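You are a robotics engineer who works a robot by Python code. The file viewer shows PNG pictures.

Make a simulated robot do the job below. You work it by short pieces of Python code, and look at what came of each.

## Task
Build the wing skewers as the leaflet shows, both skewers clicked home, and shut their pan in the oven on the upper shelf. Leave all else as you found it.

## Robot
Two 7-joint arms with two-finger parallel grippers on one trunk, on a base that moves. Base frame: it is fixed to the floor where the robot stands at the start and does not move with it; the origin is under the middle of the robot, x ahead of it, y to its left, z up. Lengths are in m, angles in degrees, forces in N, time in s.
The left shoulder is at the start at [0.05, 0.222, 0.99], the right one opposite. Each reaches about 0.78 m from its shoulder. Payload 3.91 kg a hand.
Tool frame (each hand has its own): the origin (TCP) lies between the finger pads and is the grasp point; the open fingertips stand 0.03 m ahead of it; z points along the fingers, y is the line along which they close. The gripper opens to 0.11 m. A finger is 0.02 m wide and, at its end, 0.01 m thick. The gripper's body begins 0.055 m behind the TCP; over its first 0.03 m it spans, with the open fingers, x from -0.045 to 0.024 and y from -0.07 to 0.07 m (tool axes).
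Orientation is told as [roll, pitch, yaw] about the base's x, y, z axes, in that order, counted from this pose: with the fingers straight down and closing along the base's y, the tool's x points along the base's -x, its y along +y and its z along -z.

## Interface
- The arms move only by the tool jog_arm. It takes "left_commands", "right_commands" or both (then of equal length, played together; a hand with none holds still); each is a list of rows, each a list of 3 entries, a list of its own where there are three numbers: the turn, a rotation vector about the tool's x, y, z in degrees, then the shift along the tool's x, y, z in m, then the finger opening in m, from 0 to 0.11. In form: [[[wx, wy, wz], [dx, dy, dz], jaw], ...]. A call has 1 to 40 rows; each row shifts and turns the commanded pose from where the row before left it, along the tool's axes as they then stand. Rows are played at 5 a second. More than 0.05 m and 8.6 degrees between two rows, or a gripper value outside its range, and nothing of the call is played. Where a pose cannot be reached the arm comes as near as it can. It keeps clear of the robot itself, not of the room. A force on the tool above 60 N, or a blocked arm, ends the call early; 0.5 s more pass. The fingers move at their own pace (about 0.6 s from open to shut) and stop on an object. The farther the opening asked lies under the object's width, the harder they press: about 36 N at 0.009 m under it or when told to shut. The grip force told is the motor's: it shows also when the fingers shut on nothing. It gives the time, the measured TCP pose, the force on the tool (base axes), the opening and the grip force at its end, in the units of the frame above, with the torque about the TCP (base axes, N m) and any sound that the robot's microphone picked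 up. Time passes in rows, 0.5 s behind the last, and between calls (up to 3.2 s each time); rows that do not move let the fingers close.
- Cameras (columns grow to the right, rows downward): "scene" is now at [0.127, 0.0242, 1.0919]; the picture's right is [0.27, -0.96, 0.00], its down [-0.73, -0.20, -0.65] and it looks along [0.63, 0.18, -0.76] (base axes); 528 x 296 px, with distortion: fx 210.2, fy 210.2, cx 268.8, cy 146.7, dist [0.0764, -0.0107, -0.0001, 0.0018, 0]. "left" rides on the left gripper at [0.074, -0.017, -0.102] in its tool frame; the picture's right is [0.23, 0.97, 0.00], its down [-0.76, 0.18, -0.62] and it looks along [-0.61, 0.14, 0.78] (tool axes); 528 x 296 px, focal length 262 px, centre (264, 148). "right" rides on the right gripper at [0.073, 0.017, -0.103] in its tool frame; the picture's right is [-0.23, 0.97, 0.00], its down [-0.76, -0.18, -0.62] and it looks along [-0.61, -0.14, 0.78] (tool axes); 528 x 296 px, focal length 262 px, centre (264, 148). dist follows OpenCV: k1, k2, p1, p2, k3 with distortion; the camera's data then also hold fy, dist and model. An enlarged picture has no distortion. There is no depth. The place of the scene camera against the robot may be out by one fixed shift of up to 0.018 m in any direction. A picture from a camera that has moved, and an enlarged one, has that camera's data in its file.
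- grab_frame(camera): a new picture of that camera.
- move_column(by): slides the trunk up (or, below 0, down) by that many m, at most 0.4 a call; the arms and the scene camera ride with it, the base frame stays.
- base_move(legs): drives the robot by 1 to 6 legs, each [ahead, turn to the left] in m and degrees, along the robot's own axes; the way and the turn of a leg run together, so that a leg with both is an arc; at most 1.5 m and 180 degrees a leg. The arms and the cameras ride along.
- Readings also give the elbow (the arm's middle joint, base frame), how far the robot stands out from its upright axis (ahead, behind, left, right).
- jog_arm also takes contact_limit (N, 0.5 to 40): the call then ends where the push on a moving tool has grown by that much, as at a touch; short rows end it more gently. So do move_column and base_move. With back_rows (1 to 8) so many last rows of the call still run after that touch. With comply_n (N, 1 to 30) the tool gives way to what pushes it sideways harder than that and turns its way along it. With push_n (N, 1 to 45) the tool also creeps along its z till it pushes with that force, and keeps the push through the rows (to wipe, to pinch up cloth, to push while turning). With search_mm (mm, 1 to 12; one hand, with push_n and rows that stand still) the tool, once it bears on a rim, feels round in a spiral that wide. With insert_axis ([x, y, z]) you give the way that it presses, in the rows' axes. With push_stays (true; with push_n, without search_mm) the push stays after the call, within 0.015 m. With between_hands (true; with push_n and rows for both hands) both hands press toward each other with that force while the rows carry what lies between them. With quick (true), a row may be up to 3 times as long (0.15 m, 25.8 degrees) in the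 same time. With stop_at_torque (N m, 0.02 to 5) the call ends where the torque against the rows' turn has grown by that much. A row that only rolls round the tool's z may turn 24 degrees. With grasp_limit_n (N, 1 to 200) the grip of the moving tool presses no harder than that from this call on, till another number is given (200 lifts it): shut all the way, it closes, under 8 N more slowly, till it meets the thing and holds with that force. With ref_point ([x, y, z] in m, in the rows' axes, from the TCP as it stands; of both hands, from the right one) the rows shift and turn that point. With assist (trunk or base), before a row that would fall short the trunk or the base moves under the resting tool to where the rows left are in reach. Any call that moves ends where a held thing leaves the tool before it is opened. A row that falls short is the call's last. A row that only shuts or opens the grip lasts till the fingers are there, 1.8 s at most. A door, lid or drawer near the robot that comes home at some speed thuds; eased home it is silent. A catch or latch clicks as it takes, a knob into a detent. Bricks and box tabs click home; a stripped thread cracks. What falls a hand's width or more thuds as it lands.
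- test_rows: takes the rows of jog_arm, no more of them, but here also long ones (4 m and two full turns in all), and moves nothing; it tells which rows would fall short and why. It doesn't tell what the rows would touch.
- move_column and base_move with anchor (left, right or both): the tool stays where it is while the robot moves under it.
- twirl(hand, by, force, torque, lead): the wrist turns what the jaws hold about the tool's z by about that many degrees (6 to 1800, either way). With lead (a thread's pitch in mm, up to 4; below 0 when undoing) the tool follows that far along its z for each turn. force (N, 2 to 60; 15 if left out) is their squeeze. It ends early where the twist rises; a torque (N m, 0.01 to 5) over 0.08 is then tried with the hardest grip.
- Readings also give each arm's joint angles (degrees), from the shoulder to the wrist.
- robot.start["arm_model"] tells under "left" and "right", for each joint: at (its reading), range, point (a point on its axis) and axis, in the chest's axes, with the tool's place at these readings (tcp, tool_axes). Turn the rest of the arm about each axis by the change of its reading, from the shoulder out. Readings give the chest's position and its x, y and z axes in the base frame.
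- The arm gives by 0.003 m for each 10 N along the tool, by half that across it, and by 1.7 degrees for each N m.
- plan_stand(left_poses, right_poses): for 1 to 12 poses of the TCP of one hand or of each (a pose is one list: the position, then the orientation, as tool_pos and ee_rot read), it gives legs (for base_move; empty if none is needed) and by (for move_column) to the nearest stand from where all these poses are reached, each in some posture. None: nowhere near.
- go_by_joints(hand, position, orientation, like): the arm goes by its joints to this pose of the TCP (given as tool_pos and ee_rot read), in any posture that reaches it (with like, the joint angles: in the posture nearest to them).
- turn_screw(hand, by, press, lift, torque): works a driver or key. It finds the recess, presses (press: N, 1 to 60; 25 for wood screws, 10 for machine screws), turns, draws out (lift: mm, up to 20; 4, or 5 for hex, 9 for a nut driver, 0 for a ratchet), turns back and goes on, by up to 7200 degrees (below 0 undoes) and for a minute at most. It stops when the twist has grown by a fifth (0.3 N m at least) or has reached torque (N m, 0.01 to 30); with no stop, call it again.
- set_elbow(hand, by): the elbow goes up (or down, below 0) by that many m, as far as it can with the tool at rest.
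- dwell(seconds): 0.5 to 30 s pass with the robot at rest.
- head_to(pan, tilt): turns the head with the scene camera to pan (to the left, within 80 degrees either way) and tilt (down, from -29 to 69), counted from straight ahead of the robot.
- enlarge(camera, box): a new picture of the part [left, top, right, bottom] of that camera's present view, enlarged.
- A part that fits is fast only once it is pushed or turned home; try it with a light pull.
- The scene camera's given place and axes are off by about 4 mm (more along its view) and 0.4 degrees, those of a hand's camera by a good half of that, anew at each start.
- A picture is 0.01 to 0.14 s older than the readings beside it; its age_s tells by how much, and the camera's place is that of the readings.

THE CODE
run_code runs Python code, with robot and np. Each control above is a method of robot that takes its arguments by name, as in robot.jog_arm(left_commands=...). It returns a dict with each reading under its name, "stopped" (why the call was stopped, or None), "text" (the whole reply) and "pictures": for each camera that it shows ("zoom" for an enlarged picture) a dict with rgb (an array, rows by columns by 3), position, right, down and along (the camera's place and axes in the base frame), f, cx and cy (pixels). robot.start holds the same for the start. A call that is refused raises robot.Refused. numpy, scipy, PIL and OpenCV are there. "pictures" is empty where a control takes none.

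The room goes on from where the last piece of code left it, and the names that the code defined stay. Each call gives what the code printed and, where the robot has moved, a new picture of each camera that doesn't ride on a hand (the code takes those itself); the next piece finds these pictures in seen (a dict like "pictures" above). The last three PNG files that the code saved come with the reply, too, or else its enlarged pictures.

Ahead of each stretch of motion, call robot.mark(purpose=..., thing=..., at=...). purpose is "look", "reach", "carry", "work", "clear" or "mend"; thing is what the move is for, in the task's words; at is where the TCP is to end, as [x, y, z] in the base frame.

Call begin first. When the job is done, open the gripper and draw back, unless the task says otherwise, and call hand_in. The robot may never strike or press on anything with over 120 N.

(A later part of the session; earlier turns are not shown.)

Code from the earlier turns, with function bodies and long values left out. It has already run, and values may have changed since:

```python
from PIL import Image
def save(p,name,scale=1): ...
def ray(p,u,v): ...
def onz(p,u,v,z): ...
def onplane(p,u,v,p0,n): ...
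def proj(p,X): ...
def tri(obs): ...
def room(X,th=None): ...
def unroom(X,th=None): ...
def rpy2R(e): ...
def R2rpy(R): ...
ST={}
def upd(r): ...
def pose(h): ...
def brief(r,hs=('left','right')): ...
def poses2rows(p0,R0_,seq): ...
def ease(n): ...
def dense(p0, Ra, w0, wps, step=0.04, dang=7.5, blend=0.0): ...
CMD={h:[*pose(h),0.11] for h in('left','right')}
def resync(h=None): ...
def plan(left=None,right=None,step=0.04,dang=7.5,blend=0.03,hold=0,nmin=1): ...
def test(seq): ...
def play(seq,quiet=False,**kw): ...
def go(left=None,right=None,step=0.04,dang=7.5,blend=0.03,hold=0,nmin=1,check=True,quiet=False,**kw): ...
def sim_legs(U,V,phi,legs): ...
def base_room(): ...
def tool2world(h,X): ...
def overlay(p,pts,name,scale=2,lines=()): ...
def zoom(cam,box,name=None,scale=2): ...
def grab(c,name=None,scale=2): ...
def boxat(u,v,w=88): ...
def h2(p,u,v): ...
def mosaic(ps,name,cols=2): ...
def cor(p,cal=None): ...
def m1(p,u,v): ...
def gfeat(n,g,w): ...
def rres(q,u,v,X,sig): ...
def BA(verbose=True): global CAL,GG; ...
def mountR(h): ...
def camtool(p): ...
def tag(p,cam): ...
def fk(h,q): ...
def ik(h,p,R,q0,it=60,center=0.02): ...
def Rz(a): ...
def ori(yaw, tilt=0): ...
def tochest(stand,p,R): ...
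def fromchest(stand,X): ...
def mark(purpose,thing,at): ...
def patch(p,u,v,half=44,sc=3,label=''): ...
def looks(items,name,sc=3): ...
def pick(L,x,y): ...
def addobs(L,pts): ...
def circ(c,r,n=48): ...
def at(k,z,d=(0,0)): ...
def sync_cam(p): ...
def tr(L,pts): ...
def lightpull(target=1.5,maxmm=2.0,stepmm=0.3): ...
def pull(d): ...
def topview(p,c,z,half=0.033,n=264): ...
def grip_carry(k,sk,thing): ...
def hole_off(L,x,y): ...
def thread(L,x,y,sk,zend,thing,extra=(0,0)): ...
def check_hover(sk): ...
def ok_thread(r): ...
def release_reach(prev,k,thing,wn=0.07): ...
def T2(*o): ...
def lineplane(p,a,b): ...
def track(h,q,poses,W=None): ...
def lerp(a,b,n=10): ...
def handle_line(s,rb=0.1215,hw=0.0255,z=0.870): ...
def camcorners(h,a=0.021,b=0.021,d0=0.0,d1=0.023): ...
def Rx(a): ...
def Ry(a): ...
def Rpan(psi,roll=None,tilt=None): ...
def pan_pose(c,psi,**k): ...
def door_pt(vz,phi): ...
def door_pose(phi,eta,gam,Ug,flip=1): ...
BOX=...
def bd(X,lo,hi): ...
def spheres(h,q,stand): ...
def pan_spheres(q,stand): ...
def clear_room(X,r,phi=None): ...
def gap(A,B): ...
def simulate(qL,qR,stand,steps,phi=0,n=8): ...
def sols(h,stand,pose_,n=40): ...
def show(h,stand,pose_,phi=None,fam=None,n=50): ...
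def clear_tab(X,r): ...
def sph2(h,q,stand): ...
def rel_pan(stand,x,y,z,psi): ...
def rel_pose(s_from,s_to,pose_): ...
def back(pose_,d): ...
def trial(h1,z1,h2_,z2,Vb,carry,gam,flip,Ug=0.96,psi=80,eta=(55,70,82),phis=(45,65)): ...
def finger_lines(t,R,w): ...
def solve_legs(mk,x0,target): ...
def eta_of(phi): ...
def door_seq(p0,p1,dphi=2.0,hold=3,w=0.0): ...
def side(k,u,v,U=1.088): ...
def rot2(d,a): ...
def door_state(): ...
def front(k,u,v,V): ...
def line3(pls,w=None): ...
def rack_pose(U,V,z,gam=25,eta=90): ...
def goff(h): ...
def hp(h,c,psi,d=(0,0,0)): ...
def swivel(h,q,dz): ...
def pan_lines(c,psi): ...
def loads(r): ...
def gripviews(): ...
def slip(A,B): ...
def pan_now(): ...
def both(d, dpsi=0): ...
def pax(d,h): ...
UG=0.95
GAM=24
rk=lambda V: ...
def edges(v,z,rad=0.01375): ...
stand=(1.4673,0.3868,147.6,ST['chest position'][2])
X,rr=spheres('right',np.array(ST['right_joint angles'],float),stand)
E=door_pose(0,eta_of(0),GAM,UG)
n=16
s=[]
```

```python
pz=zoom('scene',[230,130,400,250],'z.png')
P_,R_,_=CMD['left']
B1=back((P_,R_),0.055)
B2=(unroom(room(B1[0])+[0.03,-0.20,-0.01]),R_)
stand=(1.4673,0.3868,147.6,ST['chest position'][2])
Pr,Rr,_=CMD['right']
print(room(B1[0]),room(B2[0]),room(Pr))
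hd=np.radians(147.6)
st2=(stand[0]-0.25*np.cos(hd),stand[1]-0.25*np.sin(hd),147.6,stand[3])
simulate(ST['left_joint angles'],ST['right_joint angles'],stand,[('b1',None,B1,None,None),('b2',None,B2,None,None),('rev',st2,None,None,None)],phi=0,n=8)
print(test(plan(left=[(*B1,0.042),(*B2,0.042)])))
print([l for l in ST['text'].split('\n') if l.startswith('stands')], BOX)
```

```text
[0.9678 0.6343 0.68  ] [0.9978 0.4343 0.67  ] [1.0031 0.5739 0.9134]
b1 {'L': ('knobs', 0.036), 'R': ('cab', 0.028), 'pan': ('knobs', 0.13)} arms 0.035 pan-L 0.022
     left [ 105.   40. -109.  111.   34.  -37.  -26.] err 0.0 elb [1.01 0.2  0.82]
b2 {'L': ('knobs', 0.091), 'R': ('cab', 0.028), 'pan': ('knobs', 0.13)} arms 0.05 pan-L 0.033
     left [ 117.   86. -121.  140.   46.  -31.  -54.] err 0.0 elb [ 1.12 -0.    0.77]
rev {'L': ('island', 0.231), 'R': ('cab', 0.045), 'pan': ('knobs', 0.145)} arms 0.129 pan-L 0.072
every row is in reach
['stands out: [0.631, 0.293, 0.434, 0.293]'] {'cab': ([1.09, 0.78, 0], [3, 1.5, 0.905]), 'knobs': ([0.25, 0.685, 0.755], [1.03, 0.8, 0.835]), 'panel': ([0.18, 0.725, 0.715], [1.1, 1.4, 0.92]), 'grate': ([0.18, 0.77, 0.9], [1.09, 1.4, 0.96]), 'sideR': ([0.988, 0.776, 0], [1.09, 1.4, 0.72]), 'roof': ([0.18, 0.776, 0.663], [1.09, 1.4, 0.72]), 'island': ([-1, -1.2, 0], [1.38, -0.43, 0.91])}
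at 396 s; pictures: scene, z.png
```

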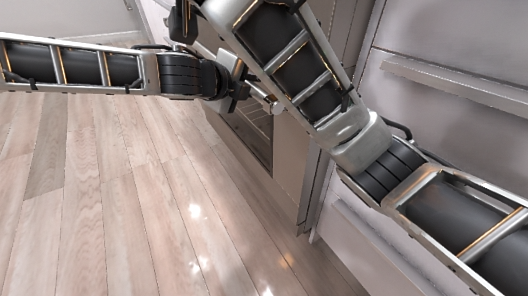

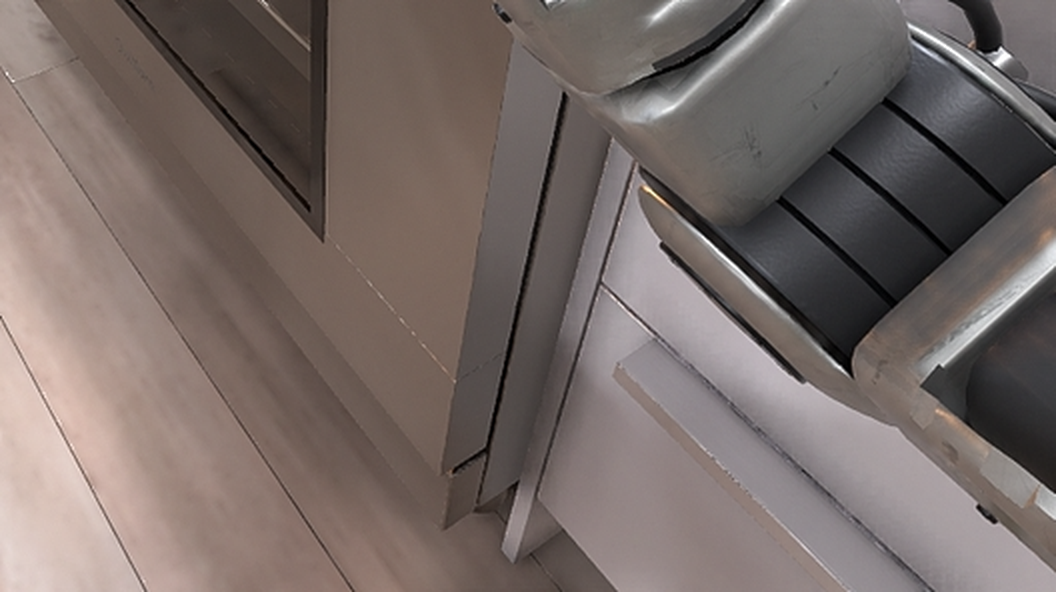

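```python
B1=back((P_,R_),0.06)
B2=(unroom([0.99,0.47,0.56]),door_pose(0,82,35,UG)[1])
simulate(ST['left_joint angles'],ST['right_joint angles'],stand,[('b1',None,B1,None,None),('b2',None,B2,None,None),('rev',st2,None,None,None)],phi=0,n=8)
t=test(plan(left=[(*B1,0.042),(*B2,0.042)],step=0.03,blend=0.015)); print(t)
if t.startswith('every row'):
    mark('clear','oven door handle',B2[0])
    r=play({'left':[(P_,R_,0.042)]},quiet=True); print(r['left_width'],r['left_contact_force'])
    r=go(left=[(*B1,0.042),(*B2,0.042)],step=0.03,blend=0.015)
    pl=grab('left','l.png')
```

```text
b1 {'L': ('knobs', 0.037), 'R': ('cab', 0.028), 'pan': ('knobs', 0.13)} arms 0.035 pan-L 0.022
     left [ 106.   41. -109.  112.   35.  -37.  -26.] err 0.0 elb [1.01 0.2  0.82]
b2 {'L': ('knobs', 0.094), 'R': ('cab', 0.028), 'pan': ('knobs', 0.13)} arms 0.062 pan-L 0.052
     left [  59.   69. -100.  128.  -47.  -46.   20.] err 0.0 elb [1.07 0.05 0.7 ]
rev {'L': ('door', 0.27), 'R': ('cab', 0.045), 'pan': ('knobs', 0.145)} arms 0.207 pan-L 0.194
every row is in reach
0.042 [-0.2, 0.1, 1.3]
t 399.4 stopped: None base [1.3266, -0.7362, 103.9] chest z 0.7666
  left room [0.9862 0.47   0.5575] rpy [83.9, 4.5, -8.8] F [ 0.1 -0.1  0.4] T [0.0, -0.03, -0.02] w 0.042 g 0.0 q [58.6, 69.2, -99.8, 127.7, -48.6, -46.0, 20.9] elb [1.07  0.058 0.698]
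  TEXT: ["left joints allow a turn about the tool's z of: [210.0, -160.0]"]
  err left [-2.8  2.6 -2.5] mm [ 0.45 -0.15  0.13]
at 399 s; pictures: scene, l.png
```

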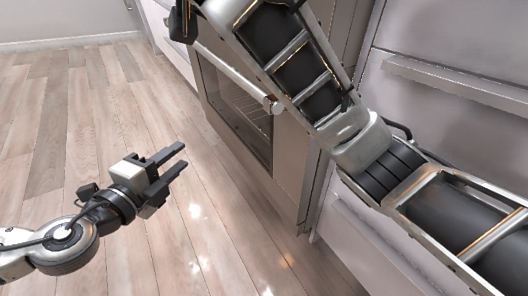

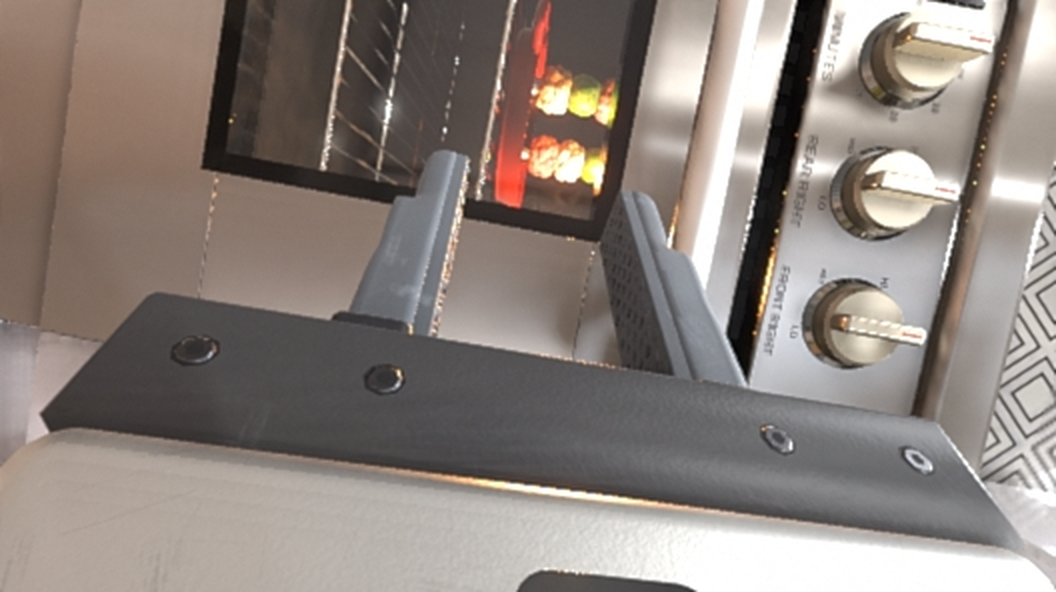

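```python
pz=zoom('left',[130,0,350,124])
Image.fromarray(np.rot90(pz['rgb']).astype(np.uint8)).resize((592,1056),Image.LANCZOS).save('z.png')
pz2=zoom('scene',[150,30,470,250],'z2.png')
brief(ST)
```

```text
t 399.4 stopped: None base [1.3266, -0.7362, 103.9] chest z 0.7666
  left room [0.9862 0.47   0.5575] rpy [83.9, 4.5, -8.8] F [ 0.1 -0.1  0.4] T [0.0, -0.03, -0.02] w 0.042 g 0.0 q [58.6, 69.2, -99.8, 127.7, -48.6, -46.0, 20.9] elb [1.07  0.058 0.698]
  right room [1.0035 0.5754 0.912 ] rpy [179.1, -82.8, -57.0] F [-0.4  0.9 -0.7] T [-0.01, 0.01, 0.01] w 0.0459 g 0.1 q [67.5, -10.6, -45.1, 105.6, -13.2, -78.6, 39.3] elb [1.279 0.689 0.669]
  TEXT: ["left joints allow a turn about the tool's z of: [210.0, -160.0]"]
at 399 s; pictures: z.png, z2.png
```

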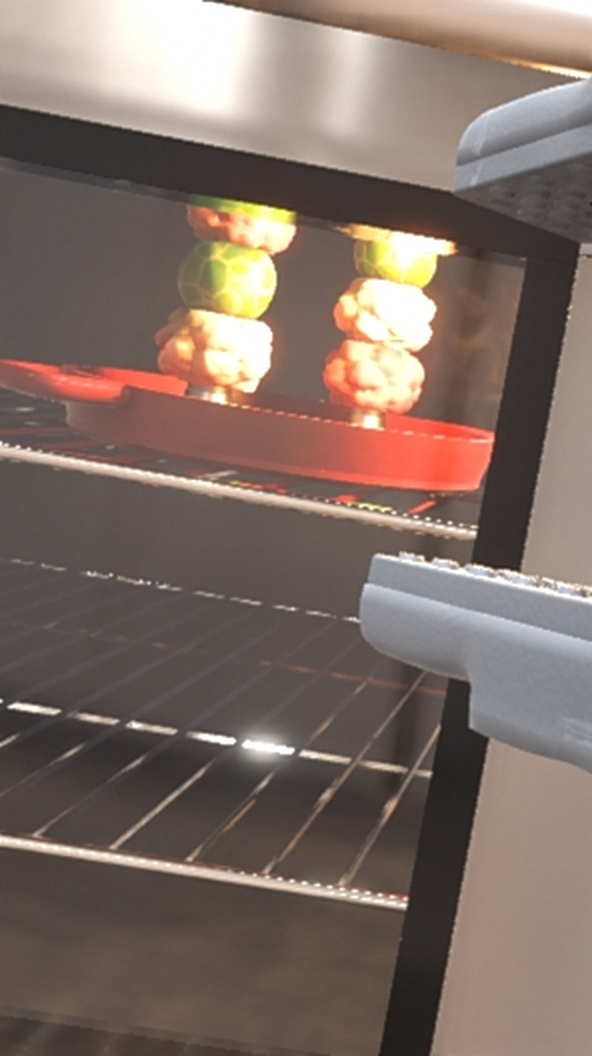

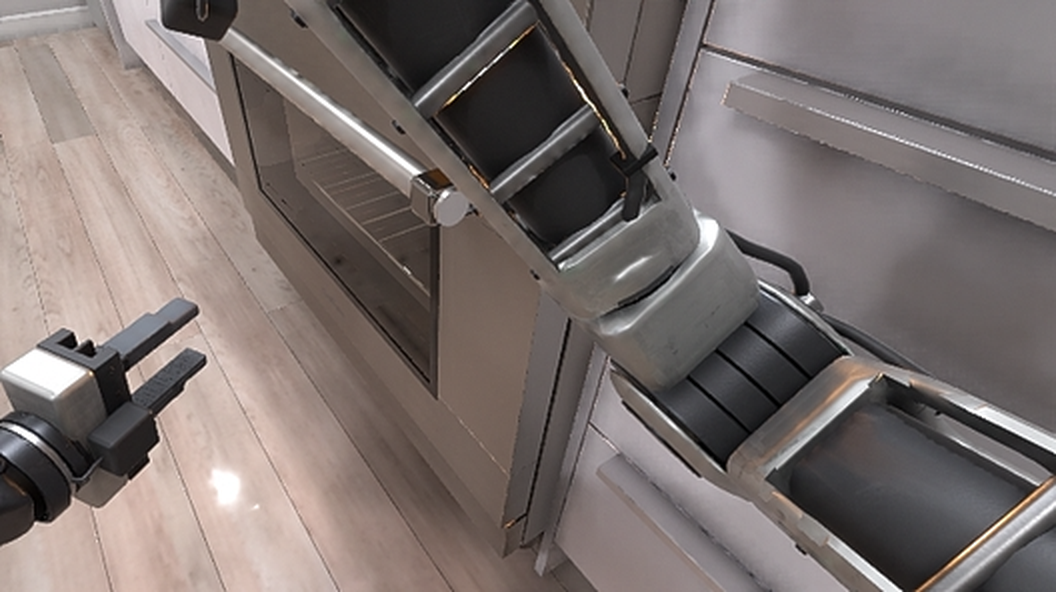

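Request:
hand_in()

```text
Handed in.
```

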